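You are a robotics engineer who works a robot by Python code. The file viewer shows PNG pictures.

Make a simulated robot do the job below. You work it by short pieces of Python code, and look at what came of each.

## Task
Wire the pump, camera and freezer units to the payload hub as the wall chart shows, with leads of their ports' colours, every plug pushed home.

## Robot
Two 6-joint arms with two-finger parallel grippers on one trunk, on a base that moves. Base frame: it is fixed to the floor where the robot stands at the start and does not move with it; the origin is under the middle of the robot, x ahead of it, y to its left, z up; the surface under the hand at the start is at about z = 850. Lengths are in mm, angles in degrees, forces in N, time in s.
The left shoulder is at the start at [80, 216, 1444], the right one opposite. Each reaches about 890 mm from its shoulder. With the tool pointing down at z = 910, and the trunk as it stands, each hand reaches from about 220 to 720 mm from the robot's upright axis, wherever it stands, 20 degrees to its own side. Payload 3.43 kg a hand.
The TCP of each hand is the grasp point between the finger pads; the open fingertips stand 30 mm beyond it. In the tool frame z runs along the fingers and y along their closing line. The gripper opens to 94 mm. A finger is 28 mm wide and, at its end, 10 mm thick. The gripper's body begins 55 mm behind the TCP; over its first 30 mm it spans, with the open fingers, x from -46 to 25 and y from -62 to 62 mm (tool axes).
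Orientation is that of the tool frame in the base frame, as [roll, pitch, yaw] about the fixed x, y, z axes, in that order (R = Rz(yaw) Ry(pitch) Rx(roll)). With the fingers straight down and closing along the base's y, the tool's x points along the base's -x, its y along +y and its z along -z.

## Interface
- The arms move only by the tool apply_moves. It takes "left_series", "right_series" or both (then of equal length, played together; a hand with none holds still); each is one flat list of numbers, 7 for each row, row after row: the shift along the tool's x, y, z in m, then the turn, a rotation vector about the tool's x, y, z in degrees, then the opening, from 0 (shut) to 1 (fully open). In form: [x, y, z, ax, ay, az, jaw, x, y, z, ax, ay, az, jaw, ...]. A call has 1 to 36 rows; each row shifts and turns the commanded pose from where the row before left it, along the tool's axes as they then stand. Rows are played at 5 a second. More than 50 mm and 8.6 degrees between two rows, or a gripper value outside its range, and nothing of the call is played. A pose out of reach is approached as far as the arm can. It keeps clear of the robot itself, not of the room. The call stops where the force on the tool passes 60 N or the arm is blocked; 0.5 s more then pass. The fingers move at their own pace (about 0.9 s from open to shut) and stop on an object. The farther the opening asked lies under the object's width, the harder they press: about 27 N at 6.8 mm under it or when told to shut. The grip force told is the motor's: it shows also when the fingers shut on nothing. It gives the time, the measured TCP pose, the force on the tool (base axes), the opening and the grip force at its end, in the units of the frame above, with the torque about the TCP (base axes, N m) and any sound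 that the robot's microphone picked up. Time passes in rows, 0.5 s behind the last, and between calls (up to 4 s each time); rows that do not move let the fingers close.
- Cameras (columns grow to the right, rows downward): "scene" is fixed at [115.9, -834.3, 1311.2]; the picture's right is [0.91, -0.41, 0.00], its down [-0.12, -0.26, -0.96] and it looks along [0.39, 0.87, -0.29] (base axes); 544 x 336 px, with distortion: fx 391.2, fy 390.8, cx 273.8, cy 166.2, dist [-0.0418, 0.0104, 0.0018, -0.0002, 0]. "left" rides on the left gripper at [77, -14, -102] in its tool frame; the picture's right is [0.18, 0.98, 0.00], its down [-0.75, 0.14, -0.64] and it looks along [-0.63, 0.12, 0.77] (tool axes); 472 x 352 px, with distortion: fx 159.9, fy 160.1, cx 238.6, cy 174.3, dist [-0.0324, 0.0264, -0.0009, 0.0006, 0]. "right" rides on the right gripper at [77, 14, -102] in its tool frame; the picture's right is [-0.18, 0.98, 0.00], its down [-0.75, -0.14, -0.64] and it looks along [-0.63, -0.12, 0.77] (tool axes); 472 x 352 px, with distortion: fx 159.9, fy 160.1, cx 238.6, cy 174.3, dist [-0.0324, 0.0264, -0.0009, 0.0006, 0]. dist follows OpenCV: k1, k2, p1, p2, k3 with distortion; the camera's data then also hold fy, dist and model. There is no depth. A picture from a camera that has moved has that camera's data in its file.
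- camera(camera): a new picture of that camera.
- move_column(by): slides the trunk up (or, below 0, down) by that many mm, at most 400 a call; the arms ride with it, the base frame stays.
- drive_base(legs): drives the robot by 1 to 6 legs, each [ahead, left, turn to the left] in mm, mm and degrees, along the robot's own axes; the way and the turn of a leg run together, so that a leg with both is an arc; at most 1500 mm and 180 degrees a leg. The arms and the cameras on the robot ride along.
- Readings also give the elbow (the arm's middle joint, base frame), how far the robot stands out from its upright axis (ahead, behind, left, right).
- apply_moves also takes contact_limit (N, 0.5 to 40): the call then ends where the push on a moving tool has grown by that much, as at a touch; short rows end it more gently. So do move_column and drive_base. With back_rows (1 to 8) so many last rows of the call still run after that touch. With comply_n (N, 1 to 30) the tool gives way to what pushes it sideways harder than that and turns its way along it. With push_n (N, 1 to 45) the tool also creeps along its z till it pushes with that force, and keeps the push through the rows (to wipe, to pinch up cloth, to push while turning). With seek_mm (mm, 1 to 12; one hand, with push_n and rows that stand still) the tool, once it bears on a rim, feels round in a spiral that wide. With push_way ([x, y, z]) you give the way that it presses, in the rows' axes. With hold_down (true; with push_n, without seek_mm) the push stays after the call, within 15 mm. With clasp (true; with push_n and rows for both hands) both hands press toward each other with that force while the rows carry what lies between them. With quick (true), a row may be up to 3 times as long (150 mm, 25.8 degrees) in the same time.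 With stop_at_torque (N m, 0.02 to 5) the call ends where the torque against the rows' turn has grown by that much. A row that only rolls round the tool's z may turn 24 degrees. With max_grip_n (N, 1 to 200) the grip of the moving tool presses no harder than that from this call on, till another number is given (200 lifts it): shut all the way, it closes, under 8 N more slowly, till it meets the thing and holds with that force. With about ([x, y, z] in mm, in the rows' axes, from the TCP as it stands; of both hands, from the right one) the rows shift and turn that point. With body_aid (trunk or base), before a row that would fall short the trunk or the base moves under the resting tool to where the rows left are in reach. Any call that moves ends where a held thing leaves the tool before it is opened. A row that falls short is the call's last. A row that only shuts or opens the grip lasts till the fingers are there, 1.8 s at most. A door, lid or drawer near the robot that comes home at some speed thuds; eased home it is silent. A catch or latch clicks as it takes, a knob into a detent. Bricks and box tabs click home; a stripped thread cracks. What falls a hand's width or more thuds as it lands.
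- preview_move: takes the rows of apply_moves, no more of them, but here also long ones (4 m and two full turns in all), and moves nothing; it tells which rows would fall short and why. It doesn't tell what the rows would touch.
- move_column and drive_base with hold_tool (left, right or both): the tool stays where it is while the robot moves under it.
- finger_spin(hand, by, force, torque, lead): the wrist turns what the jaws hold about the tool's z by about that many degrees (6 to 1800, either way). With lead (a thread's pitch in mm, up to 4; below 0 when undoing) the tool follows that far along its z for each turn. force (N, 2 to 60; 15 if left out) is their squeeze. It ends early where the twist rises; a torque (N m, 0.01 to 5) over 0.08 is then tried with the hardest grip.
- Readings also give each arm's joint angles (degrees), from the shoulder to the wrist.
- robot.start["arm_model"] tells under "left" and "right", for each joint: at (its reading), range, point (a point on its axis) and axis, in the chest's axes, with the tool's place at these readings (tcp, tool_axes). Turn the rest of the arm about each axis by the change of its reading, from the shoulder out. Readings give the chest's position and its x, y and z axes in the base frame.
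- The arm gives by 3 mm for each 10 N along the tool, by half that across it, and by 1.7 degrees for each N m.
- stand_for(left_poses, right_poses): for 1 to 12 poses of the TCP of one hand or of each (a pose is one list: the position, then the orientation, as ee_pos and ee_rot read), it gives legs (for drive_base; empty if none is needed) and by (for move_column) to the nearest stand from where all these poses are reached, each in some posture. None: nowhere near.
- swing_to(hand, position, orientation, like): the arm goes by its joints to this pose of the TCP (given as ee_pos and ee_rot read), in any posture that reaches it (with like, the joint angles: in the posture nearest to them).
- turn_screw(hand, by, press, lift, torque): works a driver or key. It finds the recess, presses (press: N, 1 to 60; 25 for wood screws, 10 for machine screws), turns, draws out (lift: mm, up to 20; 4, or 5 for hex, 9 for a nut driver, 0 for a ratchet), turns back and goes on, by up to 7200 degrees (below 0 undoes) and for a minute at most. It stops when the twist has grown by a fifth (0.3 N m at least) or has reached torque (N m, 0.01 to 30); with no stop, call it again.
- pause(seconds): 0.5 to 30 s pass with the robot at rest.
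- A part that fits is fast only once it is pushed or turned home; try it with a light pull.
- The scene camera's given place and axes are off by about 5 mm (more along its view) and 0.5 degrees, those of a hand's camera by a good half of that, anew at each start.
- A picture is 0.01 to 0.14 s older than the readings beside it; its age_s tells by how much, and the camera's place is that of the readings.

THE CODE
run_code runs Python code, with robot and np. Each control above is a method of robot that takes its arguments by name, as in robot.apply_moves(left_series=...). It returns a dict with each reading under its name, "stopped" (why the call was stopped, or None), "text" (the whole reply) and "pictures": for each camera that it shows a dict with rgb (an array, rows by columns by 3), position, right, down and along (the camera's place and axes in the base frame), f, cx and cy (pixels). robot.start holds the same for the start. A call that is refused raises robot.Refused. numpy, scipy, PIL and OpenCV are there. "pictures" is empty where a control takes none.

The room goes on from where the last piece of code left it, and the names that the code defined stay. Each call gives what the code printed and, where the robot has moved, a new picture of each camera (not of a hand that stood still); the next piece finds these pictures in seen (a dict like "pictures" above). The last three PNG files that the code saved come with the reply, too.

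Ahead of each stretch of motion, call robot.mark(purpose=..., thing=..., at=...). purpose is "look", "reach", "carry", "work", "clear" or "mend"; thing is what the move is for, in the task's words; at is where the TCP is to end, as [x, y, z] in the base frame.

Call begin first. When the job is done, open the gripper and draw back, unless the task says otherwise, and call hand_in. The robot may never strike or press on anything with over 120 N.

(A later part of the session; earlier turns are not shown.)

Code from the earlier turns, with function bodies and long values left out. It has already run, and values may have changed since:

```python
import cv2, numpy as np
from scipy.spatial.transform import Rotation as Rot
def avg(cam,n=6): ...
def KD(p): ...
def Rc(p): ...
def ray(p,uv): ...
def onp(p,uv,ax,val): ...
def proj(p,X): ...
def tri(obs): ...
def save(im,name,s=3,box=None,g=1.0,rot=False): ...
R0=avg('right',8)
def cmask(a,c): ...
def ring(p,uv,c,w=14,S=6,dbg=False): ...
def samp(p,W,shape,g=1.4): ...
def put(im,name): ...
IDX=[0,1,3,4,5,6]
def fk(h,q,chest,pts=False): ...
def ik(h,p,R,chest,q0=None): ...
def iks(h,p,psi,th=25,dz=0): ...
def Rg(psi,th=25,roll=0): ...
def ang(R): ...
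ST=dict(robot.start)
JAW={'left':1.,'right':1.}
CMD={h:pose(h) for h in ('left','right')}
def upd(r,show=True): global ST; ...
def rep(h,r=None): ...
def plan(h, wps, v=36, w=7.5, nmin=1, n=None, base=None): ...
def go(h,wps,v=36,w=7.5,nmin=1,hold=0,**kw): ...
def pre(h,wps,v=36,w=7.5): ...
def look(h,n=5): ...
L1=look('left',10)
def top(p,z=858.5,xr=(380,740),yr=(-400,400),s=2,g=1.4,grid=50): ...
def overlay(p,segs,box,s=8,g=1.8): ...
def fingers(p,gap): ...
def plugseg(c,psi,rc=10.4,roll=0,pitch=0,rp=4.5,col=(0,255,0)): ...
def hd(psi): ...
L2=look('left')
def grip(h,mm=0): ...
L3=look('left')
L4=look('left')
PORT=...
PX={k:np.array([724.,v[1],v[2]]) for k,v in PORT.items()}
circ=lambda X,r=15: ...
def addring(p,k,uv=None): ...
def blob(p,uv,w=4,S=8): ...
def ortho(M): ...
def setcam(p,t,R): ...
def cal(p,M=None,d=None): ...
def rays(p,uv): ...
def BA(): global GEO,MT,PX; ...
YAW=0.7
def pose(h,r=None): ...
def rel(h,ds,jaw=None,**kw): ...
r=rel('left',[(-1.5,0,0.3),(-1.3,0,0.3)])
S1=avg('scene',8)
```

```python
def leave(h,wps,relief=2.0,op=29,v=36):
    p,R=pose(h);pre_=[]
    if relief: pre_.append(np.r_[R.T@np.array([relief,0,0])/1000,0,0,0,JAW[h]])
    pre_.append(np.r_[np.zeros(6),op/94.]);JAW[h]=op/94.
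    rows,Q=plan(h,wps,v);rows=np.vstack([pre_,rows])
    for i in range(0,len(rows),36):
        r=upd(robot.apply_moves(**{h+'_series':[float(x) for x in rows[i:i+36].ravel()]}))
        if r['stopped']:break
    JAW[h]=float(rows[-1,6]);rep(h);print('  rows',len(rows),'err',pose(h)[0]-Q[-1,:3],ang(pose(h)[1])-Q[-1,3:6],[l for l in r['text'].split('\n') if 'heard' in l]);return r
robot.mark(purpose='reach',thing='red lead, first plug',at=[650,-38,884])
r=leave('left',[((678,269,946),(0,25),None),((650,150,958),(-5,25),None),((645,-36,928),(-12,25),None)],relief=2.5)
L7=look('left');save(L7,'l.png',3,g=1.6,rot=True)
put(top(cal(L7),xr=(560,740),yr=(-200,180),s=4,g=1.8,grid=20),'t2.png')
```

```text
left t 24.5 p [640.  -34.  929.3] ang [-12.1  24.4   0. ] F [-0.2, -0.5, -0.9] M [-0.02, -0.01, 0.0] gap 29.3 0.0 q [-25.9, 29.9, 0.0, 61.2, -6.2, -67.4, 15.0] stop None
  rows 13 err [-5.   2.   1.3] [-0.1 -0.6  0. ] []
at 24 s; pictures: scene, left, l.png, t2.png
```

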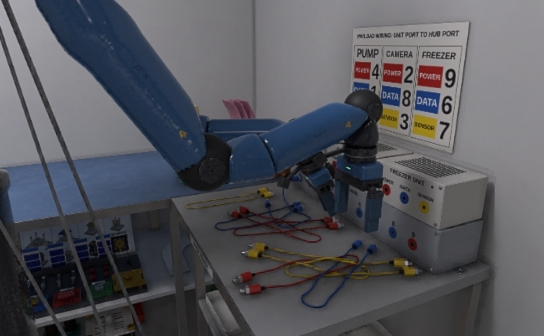

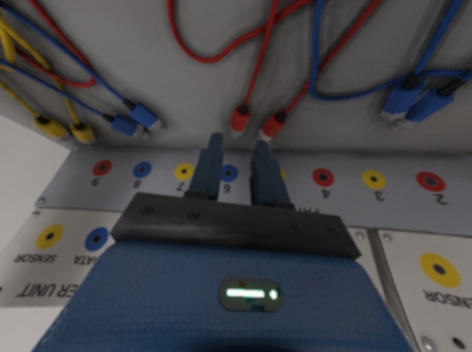

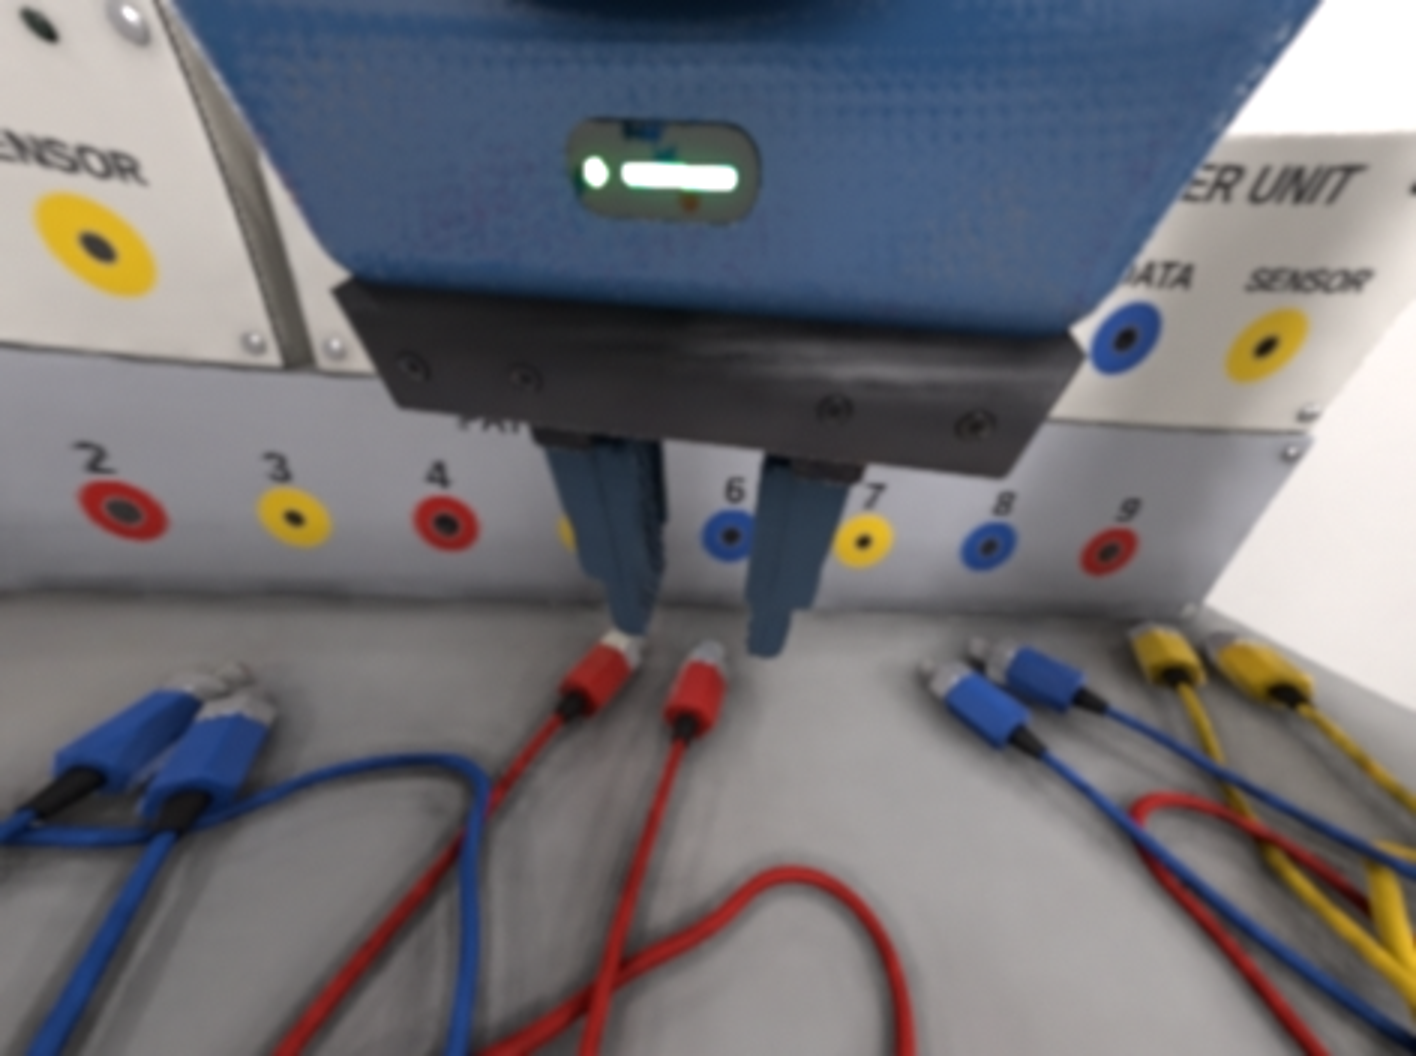

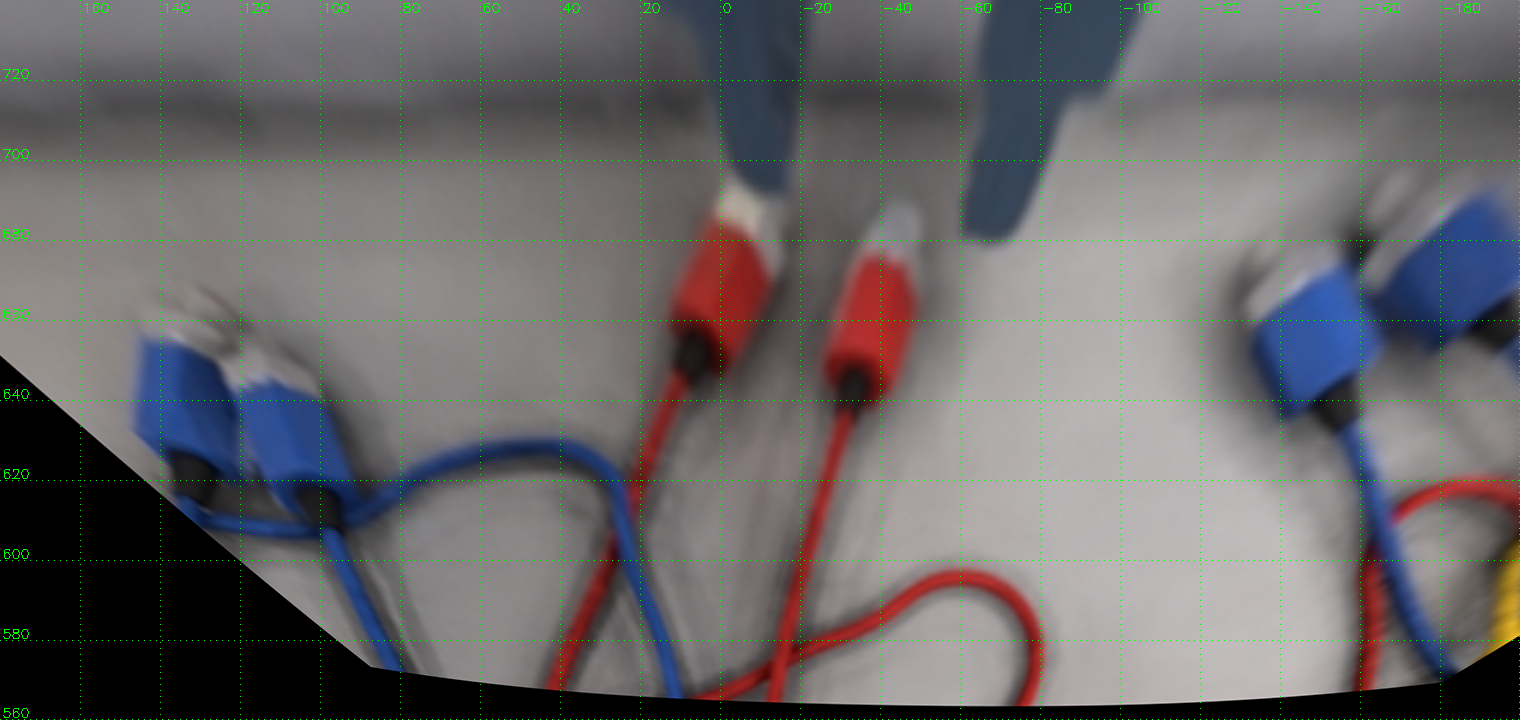

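```python
for k in (2,3,4,7,8,9,'PS','FD','FS'):
    p=L7;c=proj(cal(p),circ(PX[k]));addring(p,k,c.mean(0))
BA()
from scipy.optimize import minimize
def chroma(a,c):
    a=np.asarray(a,np.float32);r,g,b=a[...,0],a[...,1],a[...,2];s=r+g+b+25
    return {'r':(r-(g+b)/2)/s,'b':(b-r)/s,'y':((r+g)/2-b)/s}[c]
PARTS=[(-38,-21.5,2,2,8,1),(-21.5,-11.5,2.8,4.4,10,0),(-11.5,11.5,9.8,9.8,6,1),(11.5,18.5,9.8,9.8,6,0),(18.5,28.5,4.5,4.5,10,0)]
def rend(C,c,R,box,S=4):
    im=np.zeros(((box[3]-box[1])*S,(box[2]-box[0])*S),np.uint8);ca=(R.T@(C['position']-c))[0]
    for x0,x1,r0,r1,n,val in sorted(PARTS,key=lambda t:-max(t[0]-ca,ca-t[1],0)):
        a=np.arange(n)*2*np.pi/n;P=np.r_[np.c_[np.full(n,x0),r0*np.cos(a),r0*np.sin(a)],np.c_[np.full(n,x1),r1*np.cos(a),r1*np.sin(a)]]@R.T+c
        uv=((proj(C,P)-box[:2]+.5)*S-.5)*16
        cv2.fillConvexPoly(im,cv2.convexHull(np.round(uv).astype(np.int32)),255*val,cv2.LINE_AA,4)
    return cv2.GaussianBlur(cv2.resize(im.astype(np.float32)/255,None,fx=1/S,fy=1/S,interpolation=cv2.INTER_AREA),(0,0),.9)
def plugseg(c,psi,roll=0,pitch=0,col=(0,255,0)):
    R=Rot.from_euler('ZYX',[psi,pitch,roll],degrees=True).as_matrix();S=[]
    hx=lambda x,r,n=6:np.array([(x,r*np.cos(a),r*np.sin(a)) for a in np.linspace(0,2*np.pi,n+1)])
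    for x,r,n in ((-11.5,9.8,6),(11.5,9.8,6),(18.5,9.8,6),(28.5,4.5,16),(-21.5,2.8,10)): S.append((hx(x,r,n)@R.T+c,col))
    S.append((np.array([(-30,0,0),(32,0,0)])@R.T+c,(255,255,0)))
    return S
ZP=858.5
def fitplug(p,x,y,psi,col,z=ZP,name='a.png',roll=0,pitch=0):
    C=cal(p);x0=np.array([x,y,psi],float);ch=chroma(p['rgb'],col)
    mk=lambda v:(np.array([v[0],v[1],z]),Rot.from_euler('ZYX',[v[2],pitch,roll],degrees=True).as_matrix())
    for it in range(2):
        c,R=mk(x0);uv=proj(C,np.array([(a,b,d) for a in(-30,24) for b in(-14,14) for d in(-10,10)])@R.T+c)
        box=np.r_[np.maximum(uv.min(0)-4,0),np.minimum(uv.max(0)+5,ch.shape[::-1])].astype(int)
        m=rend(C,c,R,box);roi=cv2.dilate((m>.3).astype(np.uint8),cv2.getStructuringElement(2,(11-2*it,11-2*it)))>0
        I=ch[box[1]:box[3],box[0]:box[2]];hi=np.percentile(I[roi],80);lo=np.percentile(I[roi],15);I=np.clip((I-lo)/(hi-lo),0,1)
        f=lambda v:float((((rend(C,*mk(v),box)-I)**2)[roi]).mean())
        r=minimize(f,x0,method='Nelder-Mead',options=dict(initial_simplex=x0+np.r_[[[0,0,0]],np.diag([2,2,5.])],xatol=.05,fatol=1e-5));x0=r.x
    b=(max(box[0]-25,0),max(box[1]-12,0),box[2]+25,box[3]+12)
    if name: put(overlay(C,plugseg(mk(x0)[0],x0[2],roll,pitch),b,9),name)
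    print('plug',x0,round(r.fun,4));return x0
G=fitplug(L7,660,-37,-13,'r')
fitplug(L7,668,0,-20,'r',name='b.png')
print(fitplug(L2,598,156,78,'b',name='c.png'),fitplug(L1,598,156,78,'b',name=None),L3['tool'][0])
```

```text
2 [430.3 181.5] [-3.1 -1. ] [17.  30.8]
3 [373.3 179.2] [-2.  -0.9] [16.7 24.6]
4 [322.8 177.1] [-1.1 -0.7] [17.2 22.2]
7 [183.7 171.2] [ 0.4 -0.4] [15.7 19.3]
8 [142.1 169.5] [ 1.  -0.3] [14.2 19.6]
9 [101.8 167.7] [ 1.1 -0.2] [13.5 20.8]
PS [439.5 270. ] [-5.  -3.1] [23.8 46.7]
FD [ 96.5 238.8] [ 2.5 -1.2] [17.8 27.7]
FS [ 49.1 236.3] [ 3.5 -1.1] [17.1 31.7]
scene 0 1 [-0.2  0.1] 16.5 | scene 0 2 [ 0.  -0.1] 15.8 | scene 0 3 [0.  0.1] 14.8 | scene 0 6 [-0.1  0. ] 14.9 | scene 0 8 [0.2 0.3] 14.2 | scene 0 9 [-0.3  0.2] 14.4 | scene 0 FD [ 0.1 -0.2] 14.0 | scene 0 FS [-0.  -0.3] 13.8 | right 1 9 [-0.3  0.1] 14.2 | right 1 8 [0.2 0.1] 13.6 | right 1 5 [ 0.  -0.1] 13.9 | right 1 4 [ 0.2 -0.1] 14.3 | right 1 CS [-0.  0.] 13.7 | left 2 7 [ 0.2 -0. ] 13.7 | left 2 6 [0.  0.1] 13.8 | left 2 5 [-0.5 -0.1] 13.5 | left 2 CD [0.  0.1] 13.4 | left 3 1 [-0.4 -0.1] 13.9 | left 3 2 [-0.1 -0. ] 13.9 | left 3 3 [0.1 0.2] 13.7 | left 3 PS [0. 0.] 13.8 | left 4 2 [ 0.1 -0. ] 13.7 | left 4 3 [-0.1  0. ] 13.7 | left 4 4 [0. 0.] 13.8 | left 5 3 [ 0. -0.] 13.9 | left 6 3 [-0. -0.] 13.8 | left 7 2 [ 0.  -0.1] 13.9 | left 7 3 [-0.1 -0. ] 13.7 | left 7 4 [0.2 0. ] 13.8 | left 7 7 [-0.1 -0.1] 13.6 | left 7 8 [0.2 0. ] 13.5 | left 7 9 [-0.3 -0.1] 13.9 | left 7 PS [-0.  0.] 13.8 | left 7 FD [0.1 0. ] 13.3 | left 7 FS [-0. -0.] 13.5 | 
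cost 27.790390729723597 218
[[2.84, 0.32, -0.06, -0.21, -0.39, 0.03], [-2.56, 2.17, 2.49, -0.06, -0.14, -0.04], [-0.32, 0.53, 2.4, -0.24, -0.12, -0.52]]
[726.55, 726.63, -0.72, 10.26, 64.94, 891.37, 989.23, 10.66, 220.01, 60.43, 13.87, 24.74, 21.68, 39.37, -64.36, 13.84, 0.95, 29.73]
[0.47, 0.51, 0.1, 0.4, 0.11, 0.81, 0.79, 0.45, 0.46, 0.33, 0.12, 0.75, 0.3, 0.52, 0.89, 0.56, 0.33, 0.72]
[[-0.   0.   0.  -0.   0.  -0. ]
 [ 0.2  0.2  0.   0.  -0.  -0. ]
 [-0.   0.5 -0.3 -0.   0.   0. ]
 [-0.6 -0.3 -0.2  0.   0.   0. ]
 [ 0.  -0.   0.   0.  -0.  -0. ]
 [ 0.1 -0.1  0.   0.  -0.  -0. ]
 [-0.1  0.1 -0.  -0.  -0.   0. ]
 [ 0.2 -0.2  0.4 -0.  -0.  -0. ]]
plug [654.9 -37.  -16.6] 0.033
plug [663.    0.5 -26.4] 0.0278
plug [595.9 153.   76.9] 0.065
plug [596.7 154.4  76.7] 0.0391
[595.9 153.   76.9] [596.7 154.4  76.7] [597.  144.1 883.6]
at 24 s; pictures: a.png, b.png, c.png
```

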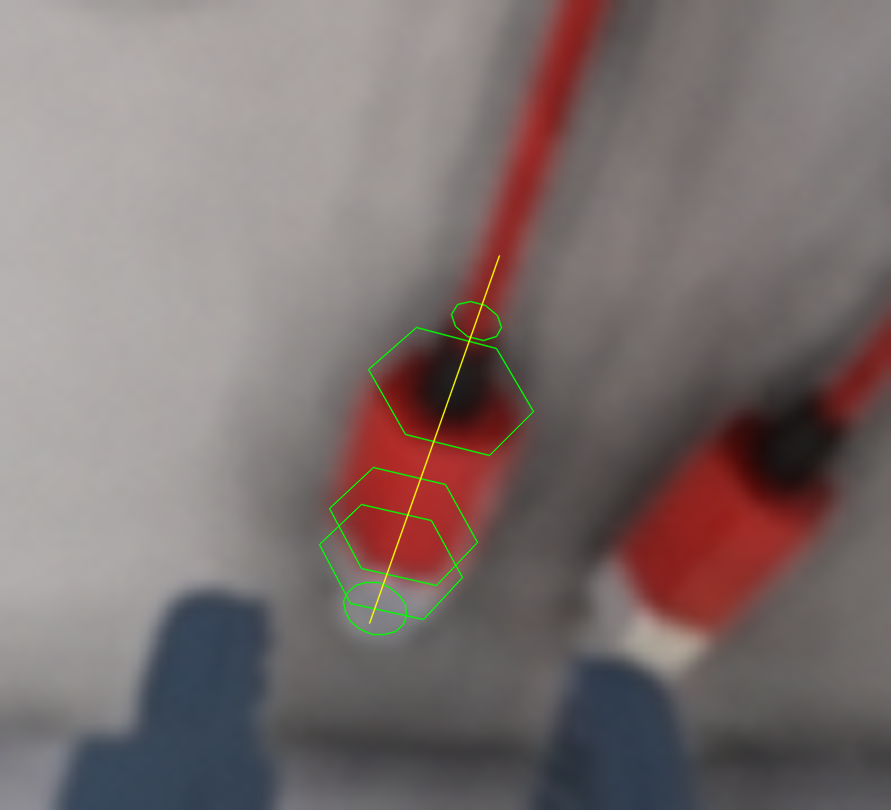

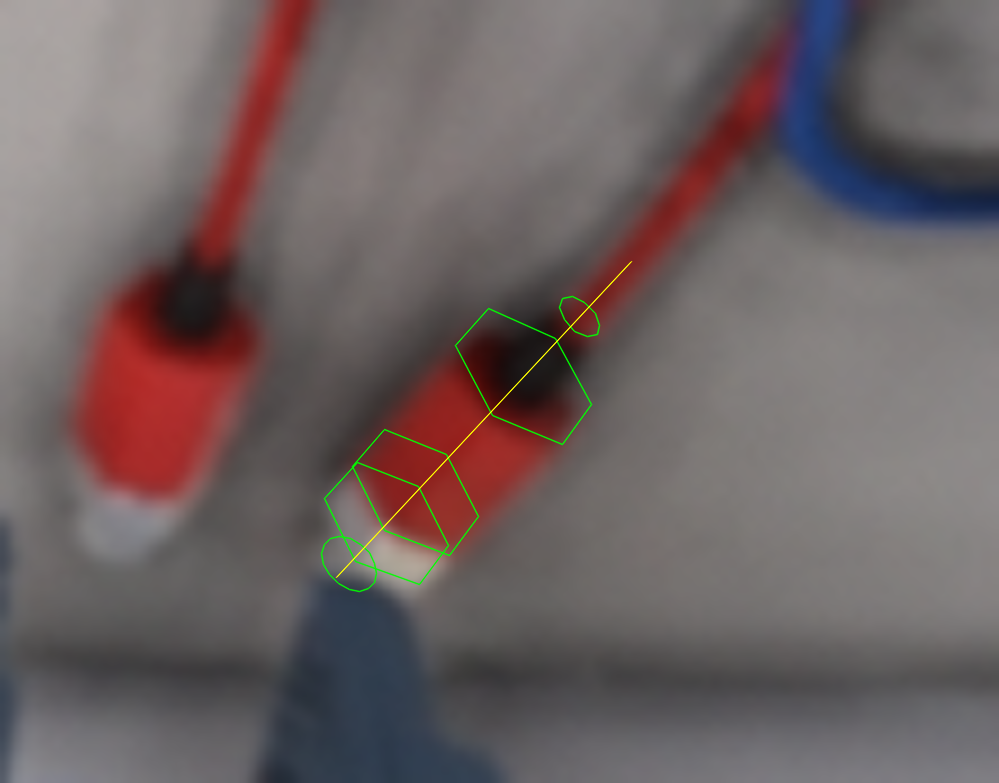

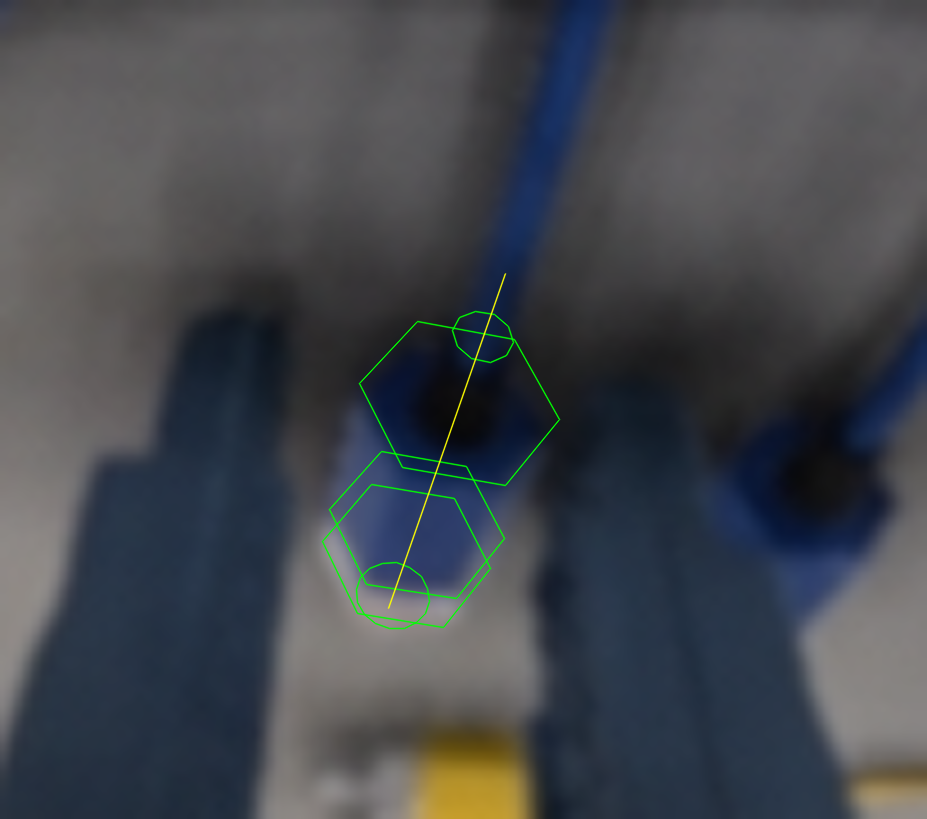

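```python
DZ={}
def pick(h,G,d=10,op=29,z=884.4,th=25):
    c=np.array([G[0],G[1],0])-d*hd(G[2])
    r=go(h,[((c[0],c[1],z+19),(G[2],th),op),((c[0],c[1],z),(G[2],th),op)],v=16)
    F=np.array(r[h+'_force'])
    if np.linalg.norm(F)>3.5 or r['stopped']: print('CONTACT, not closing');return False
    z1=pose(h)[0][2];grip(h,0);DZ[h]=(z1+pose(h)[0][2])/2-ZP;print('  dz',round(DZ[h],1))
    return 15<ST[h+'_finger_gap']<20.5
def stand(h,k,back=61): return PX[k]-back*hd(YAW)+[0,0,DZ[h]]
def portview(h,k,name='a.png'):
    p=look(h);C=cal(p);t,R=p['tool'];S=[(np.r_[circ(PX[j],14),circ(PX[j],14)[:1]],(0,255,0)) for j in PX if abs(PX[j][1]-PX[k][1])<150 and abs(PX[j][2]-PX[k][2])<20]
    S+=[(circ(PX[k],4),(255,255,0))]
    a=np.array(ang(R));c=t+12.3*hd(a[0])-[0,0,DZ[h]]
    put(overlay(C,S+plugseg(c,a[0],col=(255,0,255))[:3],(150,110,330,200),8,2.0),name);return p
ok=pick('left',(654.9,-37,-15.8))
if ok:
    robot.mark(purpose='carry',thing='red lead, plug for hub port 4',at=list(stand('left',4,31)))
    r=go('left',[((644,-30,912),(-12,25),None),((648,25,922),(-4,25),None),(stand('left',4),(YAW,25),None)],v=26)
    L8=portview('left',4)
```

```text
left t 25.6 p [647.4 -35.6 885.2] ang [-15.8  25.2  -0.1] F [0.6, 0.1, -0.3] M [-0.03, 0.01, 0.01] gap 29.3 0.0 q [-25.1, 32.7, 0.0, 48.1, -4.7, -55.9, 11.1] stop None
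  rows 4 err [ 2.1 -1.3  0.8] [-0.   0.2 -0.1]
left t 26.4 p [646.5 -34.8 885.1] ang [-15.8  25.2  -0.1] F [-0.5, -0.5, 0.0] M [-0.02, 0.06, 0.01] gap 18.4 27.1 q [-25.1, 32.5, 0.0, 48.4, -4.7, -56.0, 11.1] stop None
  dz 26.7
left t 28.3 p [664.4  72.6 916.9] ang [ 0.6 24.9 -0. ] F [-0.7, -0.6, -0.3] M [-0.01, -0.02, 0.01] gap 18.4 27.4 q [-16.1, 27.7, 0.0, 62.4, -7.6, -66.3, 18.3] stop None
  rows 7 err [-0.2 -1.8 -1.2] [-0.1 -0.1 -0. ]
at 28 s; pictures: scene, left, a.png
```

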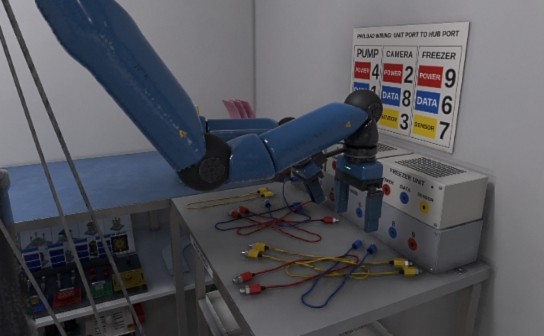

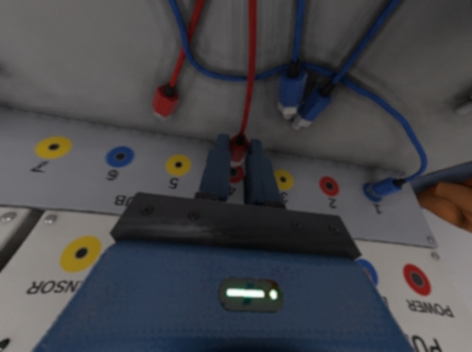

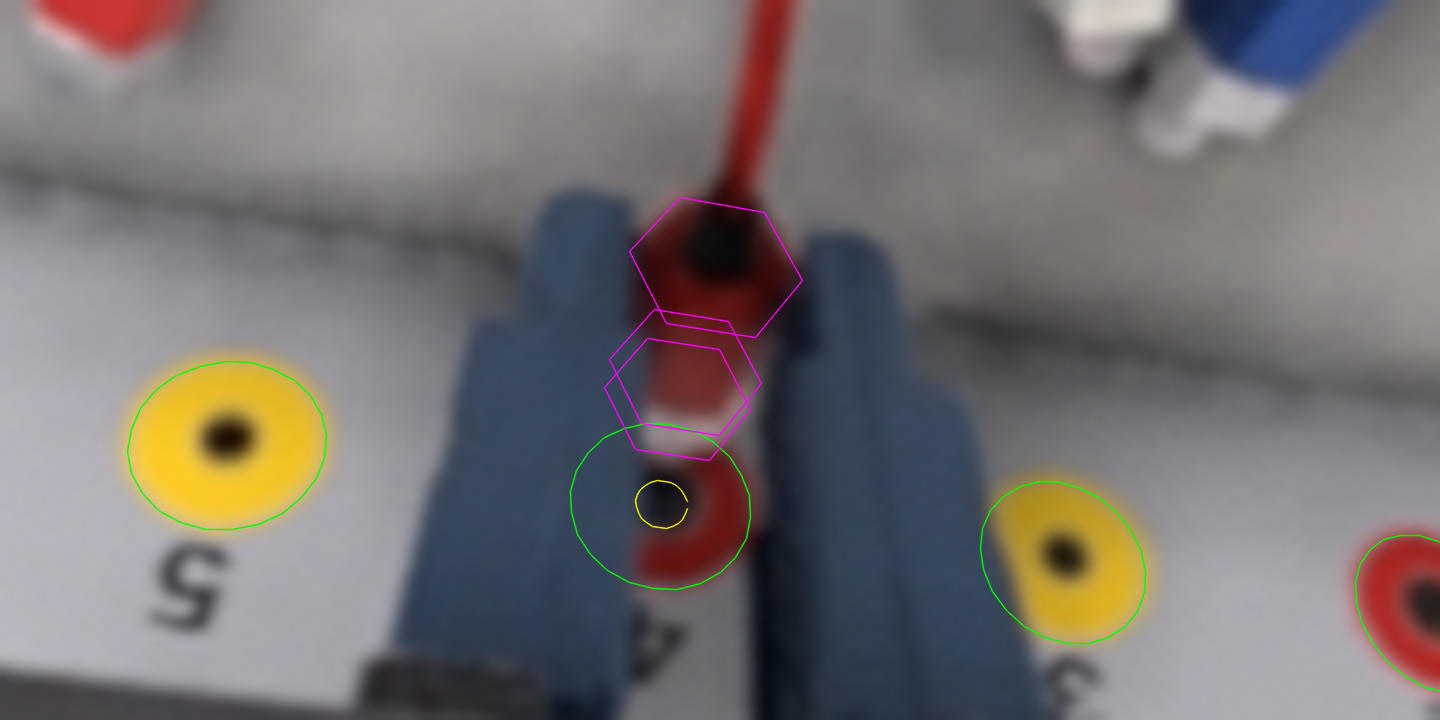

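```python
def setcmd(h,p,R,gain=.35):
    pm,Rm=pose(h);CMD[h]=(p+gain*(pm-p),ortho(R+gain*(Rm-R)))
def run(h,rows,free=True,**kw):
    p,R=CMD[h];heard=[]
    for i in range(0,len(rows),36):
        r=upd(robot.apply_moves(**{h+'_series':[float(x) for x in np.ravel(rows[i:i+36])]},**kw))
        heard+=[l for l in r['text'].split('\n') if 'heard' in l]
        if r['stopped']:break
    for w in rows: p=p+R@w[:3]*1000;R=R@Rot.from_rotvec(w[3:6],degrees=True).as_matrix()
    JAW[h]=float(rows[-1][6]);pm,Rm=pose(h)
    print(h[0],'t',r['time'],'n',len(rows),'p',pm,ang(Rm),'err',pm-p,'F',r[h+'_force'],'gap',r[h+'_finger_gap'],heard or '',(r['stopped'] or '')[:90])
    if r['stopped']: CMD[h]=(pm,Rm)
    else: setcmd(h,p,R,.35 if free else 0)
    r['heard']=heard;return r
def go(h,wps,v=36,w=7.5,nmin=1,free=True,**kw):
    rows,Q=plan(h,wps,v,w,nmin,base=CMD[h]);return run(h,rows,free,**kw)
def pre(h,wps,v=36,w=7.5):
    rows,Q=plan(h,wps,v,w,base=CMD[h]);r=robot.preview_move(**{h+'_series':[float(x) for x in rows[:36].ravel()]});print(len(rows),r['text'])
def grip(h,mm=0): return run(h,np.array([[0,0,0,0,0,0,mm/94.]]))
def wrow(h,d,j=None): return np.r_[CMD[h][1].T@np.array(d,float)/1000,0,0,0,JAW[h] if j is None else j/94.]
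def offs(p,ks):
    C=cal(p);E=[]
    for k in ks:
        c=proj(C,circ(PX[k]));w=int(np.abs(c-c.mean(0)).max()*1.25+3);pts=ring(p,c.mean(0),PORT[k][0],w)[2]
        D=rays(C,pts)@Rc(C).T;o=C['position'];e=(o+D*((PX[k][0]-o[0])/D[:,0])[:,None])[:,1:]-PX[k][1:]
        s=np.linalg.lstsq(np.c_[2*e,np.ones(len(e))],(e**2).sum(1),rcond=None)[0];print('  ring',k,s[:2].round(2).tolist(),round(np.sqrt(s[2]+s[0]**2+s[1]**2),1));E.append(s[:2])
    return np.r_[0,np.mean(E,0)]
def insert(h,k,off=(0,0,0),L=30.5,th=25,roll=0,dzv=None):
    A=(YAW,th,roll);up=np.array([0,0,DZ[h]]) if dzv is None else dzv
    home=PX[k]+off-L*hd(YAW)+up
    robot.mark(purpose='work',thing=f'plug into port {k}',at=[float(x) for x in home])
    go(h,[(home-14*hd(YAW),A,None)],v=12)
    r=go(h,[(home-4.5*hd(YAW),A,None)],v=2.2,contact_limit=6,free=False)
    if pose(h)[0][0]<home[0]-8.2: print('RIM?',pose(h)[0]-home);return False
    return press(h,home)
def press(h,home):
    r=go(h,[(CMD[h][0]+hd(YAW)*(home[0]+7-CMD[h][0][0]),ang(CMD[h][1]),None)],v=2.2,contact_limit=24,free=False)
    print('  depth vs home',round(pose(h)[0][0]-home[0],1))
    if not any('snap' in s for s in r['heard']): print('NO SNAP');return False
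    return tug(h)
def tug(h):
    x0=pose(h)[0][0];d=CMD[h][0][0]-(x0-4.5)
    r=run(h,np.array([wrow(h,-f*d*hd(YAW)) for f in (.4,.3,.2,.1)]),free=False)
    print('  pull',r[h+'_force'][0],'moved',round(pose(h)[0][0]-x0,1));return r[h+'_force'][0]>2.5 and pose(h)[0][0]-x0>-2.5
def leave(h,wps,op=29,v=36):
    p,R=CMD[h];rf=np.array([pose(h)[0][0]-p[0],0,0]);rows=[wrow(h,rf),wrow(h,(0,0,0),op)];j=JAW[h];JAW[h]=op/94.
    rr,Q=plan(h,wps,v,base=(p+rf,R));return run(h,np.vstack([rows,rr]))
CMD['left']=(pose('left')[0]+[.1,1.0,.6],Rg(0.7,25));CMD['right']=pose('right')
o=offs(L8,[5,2,6]);print(o)
print(insert('left',4,o,L=29.5))
```

```text
ring 5 [-0.2, -0.46] 13.7
  ring 2 [0.39, -0.38] 14.0
  ring 6 [-0.45, -0.51] 13.7
[ 0.  -0.1 -0.5]
l t 29.4 n 3 p [683.5  74.6 916.6] [ 0.6 25.  -0. ] err [ 1.4  0.  -0.9] F [0.7, 0.2, -0.1] gap 18.4  
l t 30.9 n 6 p [690.3  74.7 918.4] [ 0.8 24.8  0.1] err [-1.3  0.   0.8] F [-4.0, 1.8, 1.6] gap 18.4  
l t 32.5 n 7 p [697.2  75.  917.3] [ 0.7 24.2  0.2] err [-6.   0.2 -0.3] F [-13.1, 2.6, 2.7] gap 18.4 ['heard: snap'] 
  depth vs home 1.0
l t 33.5 n 4 p [695.9  74.3 916.5] [ 0.7 25.   0.1] err [ 3.3 -0.4 -1.1] F [4.4, 2.0, -1.1] gap 18.4  
  pull 4.4 moved -1.2
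True
at 34 s; pictures: scene, left
```

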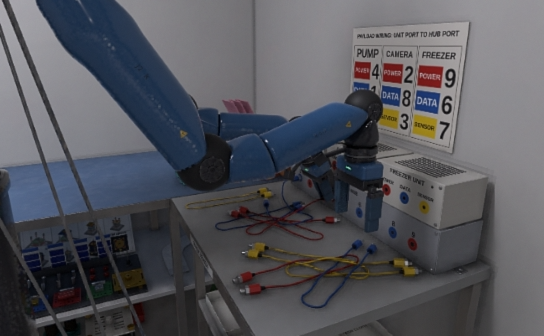

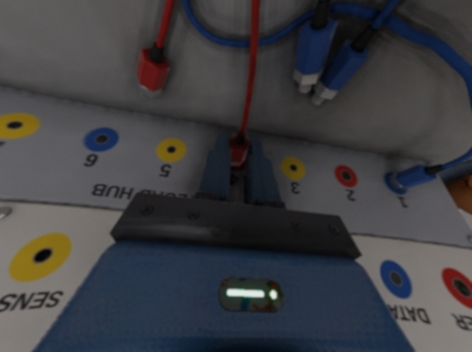

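```python
L9=look('left');save(L9,'l.png',3,g=1.7,rot=True)
put(top(cal(L8),xr=(540,740),yr=(-80,300),s=4,g=1.8,grid=20),'t2.png')
def scn(name='t1.png'):
    S=avg('scene',6);S['hand']='scene';put(top(cal(S),xr=(310,740),yr=(-380,380),s=2,g=1.5),name);return S
S2=scn()
print(fitplug(L8,628,106,25,'b',name=None),fitplug(L8,638,132,-3,'b',name=None),fitplug(L8,663,0,-26,'r',name=None))
```

```text
plug [624.4 104.3  21.5] 0.0643
plug [634.8 130.2  -4.5] 0.0717
plug [663.9   1.1 -26.1] 0.0498
[624.4 104.3  21.5] [634.8 130.2  -4.5] [663.9   1.1 -26.1]
at 34 s; pictures: l.png, t2.png, t1.png
```

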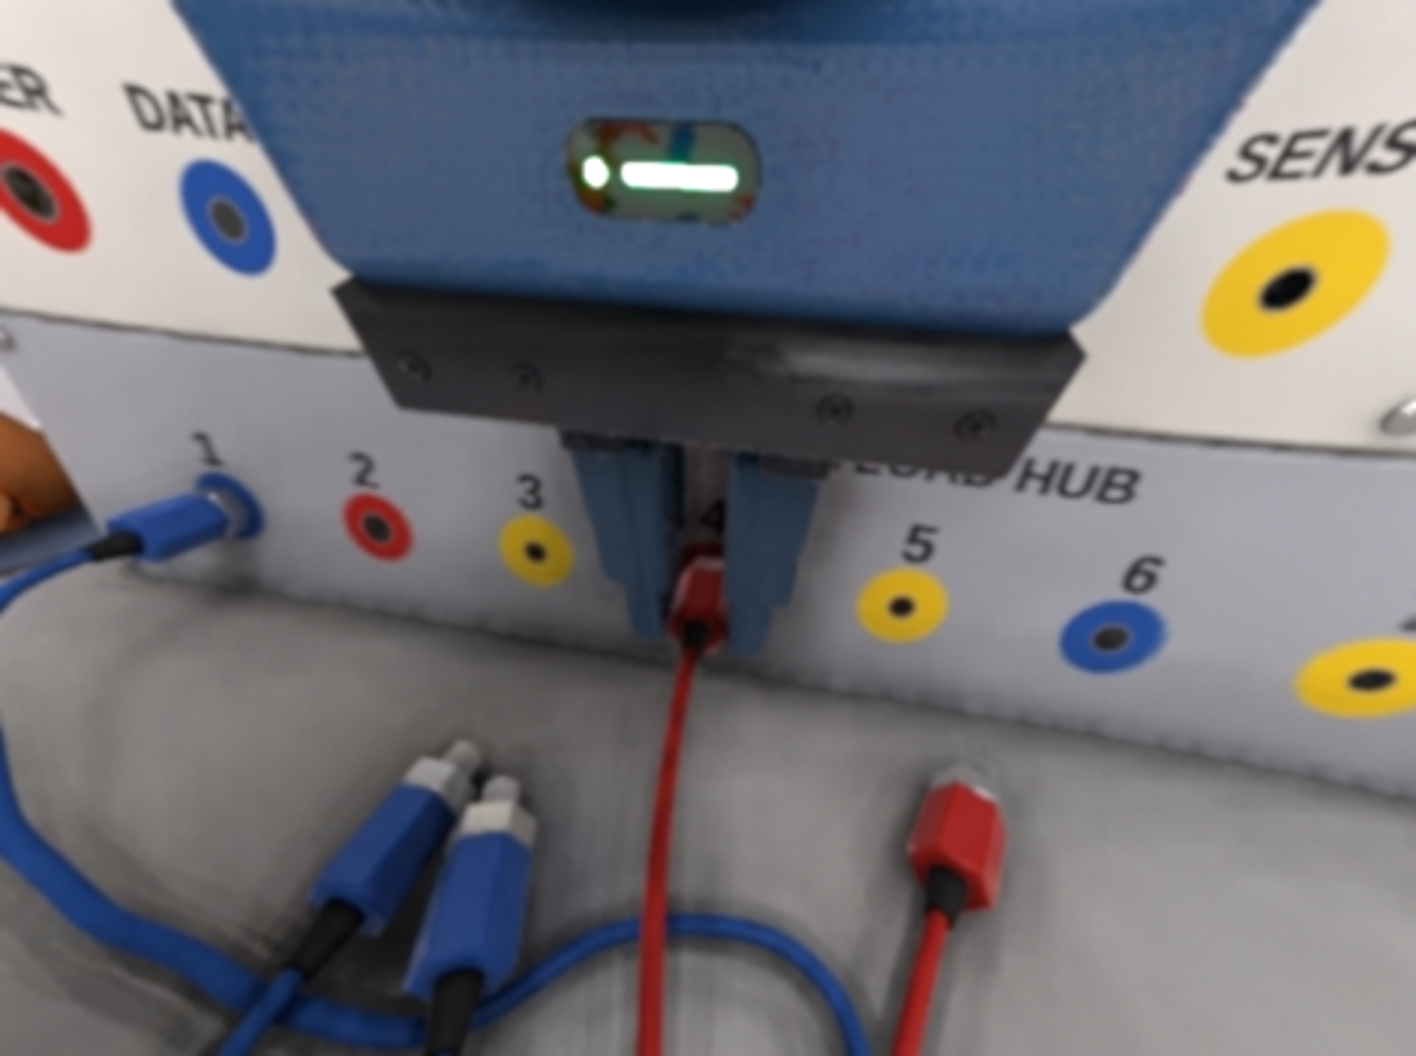

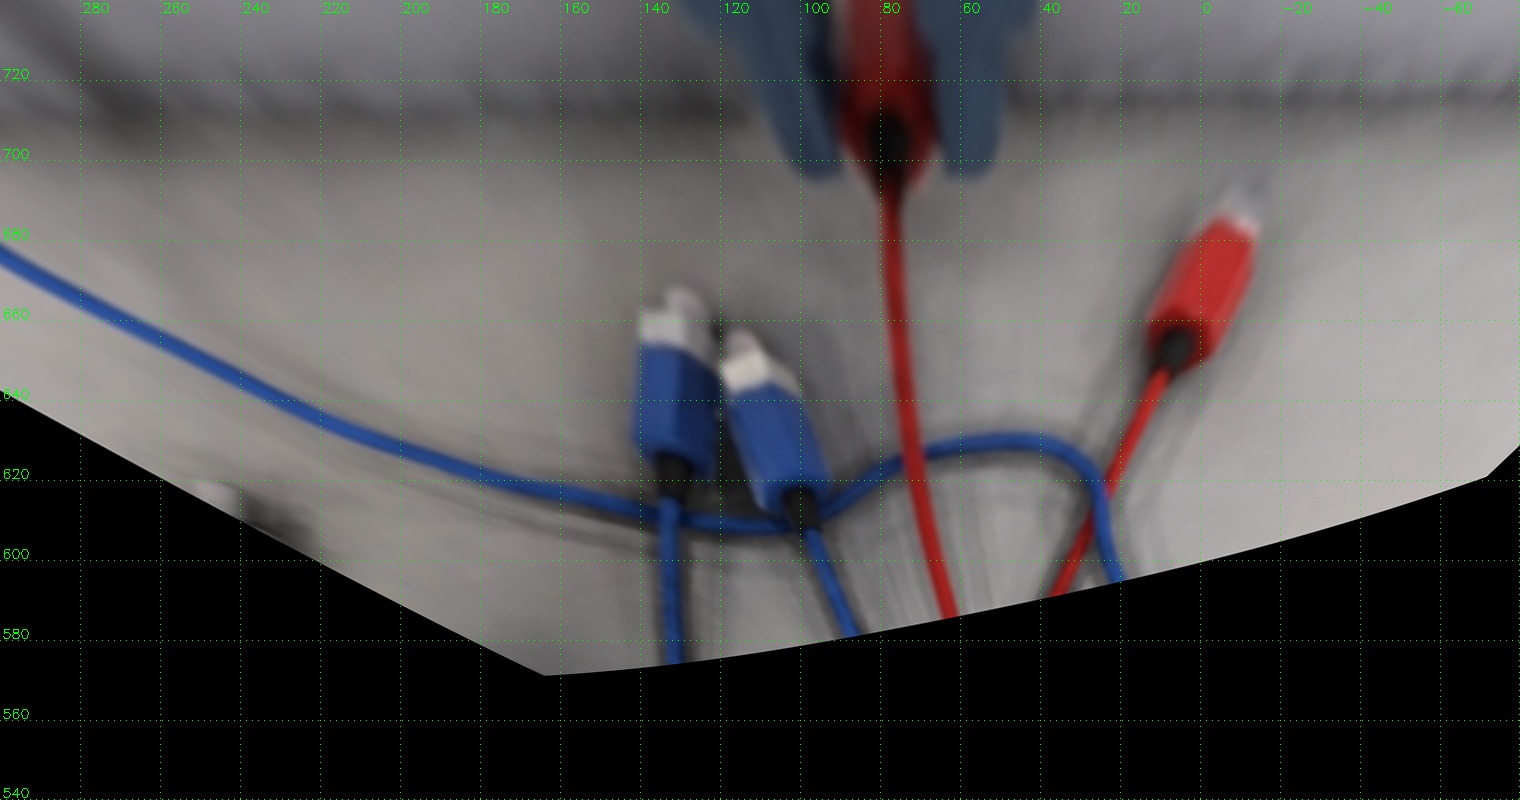

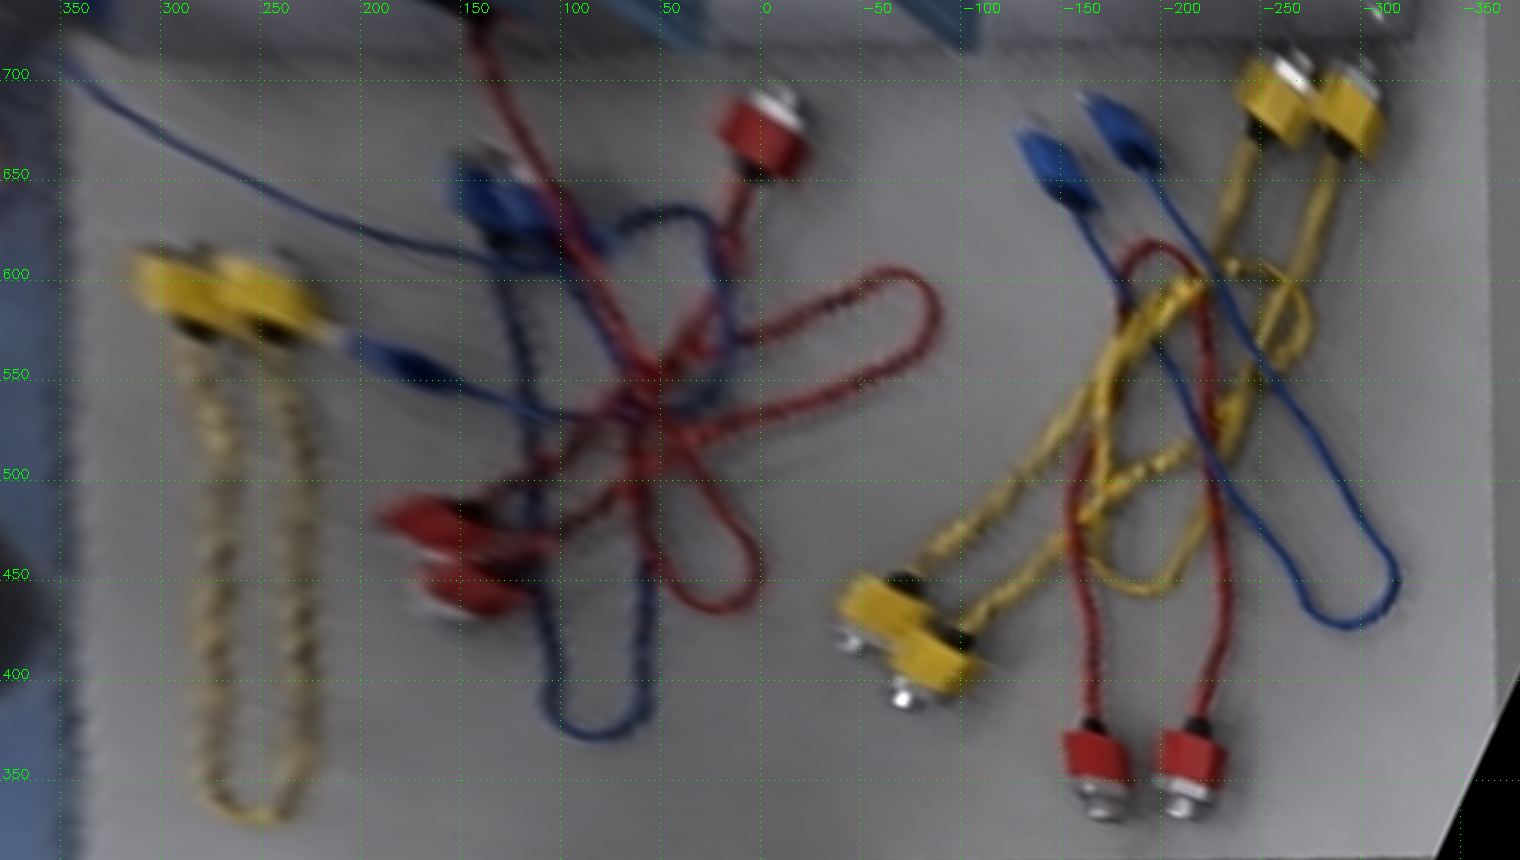

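```python
print(fitplug(L7,672,-180,30,'b',name=None),fitplug(L7,654,-148,25,'b',name=None),fitplug(R0,673,-183,30,'b',name=None),fitplug(R0,688,-260,-20,'y',name=None),fitplug(R0,682,-297,-15,'y',name=None))
def leave_rows(h,wps,op=29,v=36,n=None):
    p,R=CMD[h];rf=np.array([pose(h)[0][0]-p[0],0,0]);rows=[wrow(h,rf),wrow(h,(0,0,0),op)];j=JAW[h];JAW[h]=op/94.
    rr,Q=plan(h,wps,v,base=(p+rf,R),n=n);JAW[h]=j;return np.vstack([rows,rr])
def run2(rl,rr,**kw):
    N=max(len(rl),len(rr));assert N<=36
    pad=lambda a:np.vstack([a]+[np.r_[np.zeros(6),a[-1][6]]]*(N-len(a)))
    r=upd(robot.apply_moves(left_series=[float(x) for x in pad(rl).ravel()],right_series=[float(x) for x in pad(rr).ravel()],**kw))
    for h,rows in (('left',rl),('right',rr)):
        p,R=CMD[h]
        for w in rows: p=p+R@w[:3]*1000;R=R@Rot.from_rotvec(w[3:6],degrees=True).as_matrix()
        JAW[h]=float(rows[-1][6]);pm,Rm=pose(h)
        print(h[0],'t',r['time'],'n',len(rows),'p',pm,ang(Rm),'err',pm-p,'F',r[h+'_force'],'gap',r[h+'_finger_gap'],[l for l in r['text'].split('\n') if 'heard' in l],r['stopped'])
        if r['stopped']:CMD[h]=(pm,Rm)
        else:setcmd(h,p,R)
    return r
robot.mark(purpose='reach',thing='blue lead for hub port 8, first plug',at=[662,-187,884])
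rl=leave_rows('left',[((680,78,950),(0,25),None),((640,170,975),(0,25),None),((615,255,980),(0,25),None)])
rr,_=plan('right',[((635,-203,965),(20,17),45),((657,-190,928),(30,25),29)],base=CMD['right'],n=len(rl))
r=run2(rl,rr)
R1=look('right');save(R1,'r.png',3,g=1.5,rot=True)
print(ST['right_ee_pos'],fk('right',[ST['right_joint angles'][i] for i in IDX],np.array(ST['chest position']))[0])
```

```text
plug [ 669.9 -182.5   44.3] 0.0588
plug [ 652.9 -149.2   21.8] 0.0471
plug [ 669.6 -184.6   34.1] 0.0258
plug [ 685.8 -256.7  -31.1] 0.0559
plug [ 679.4 -292.5  -20.1] 0.0471
[ 669.9 -182.5   44.3] [ 652.9 -149.2   21.8] [ 669.6 -184.6   34.1] [ 685.8 -256.7  -31.1] [ 679.4 -292.5  -20.1]
l t 36.7 n 10 p [617.  254.9 980.9] [ 0.2 24.9 -0.3] err [ 2.  -0.1  0.9] F [-0.3, -0.3, 0.3] gap 29.2 [] None
r t 36.7 n 10 p [ 657.1 -192.   926.8] [30.  25.2 -0.1] err [ 0.1 -2.  -1.2] F [0.8, -0.6, -0.4] gap 29.3 [] None
[657.8, -190.7, 928.3] [ 657.3 -192.   927.5]
at 37 s; pictures: scene, right, left, r.png
```

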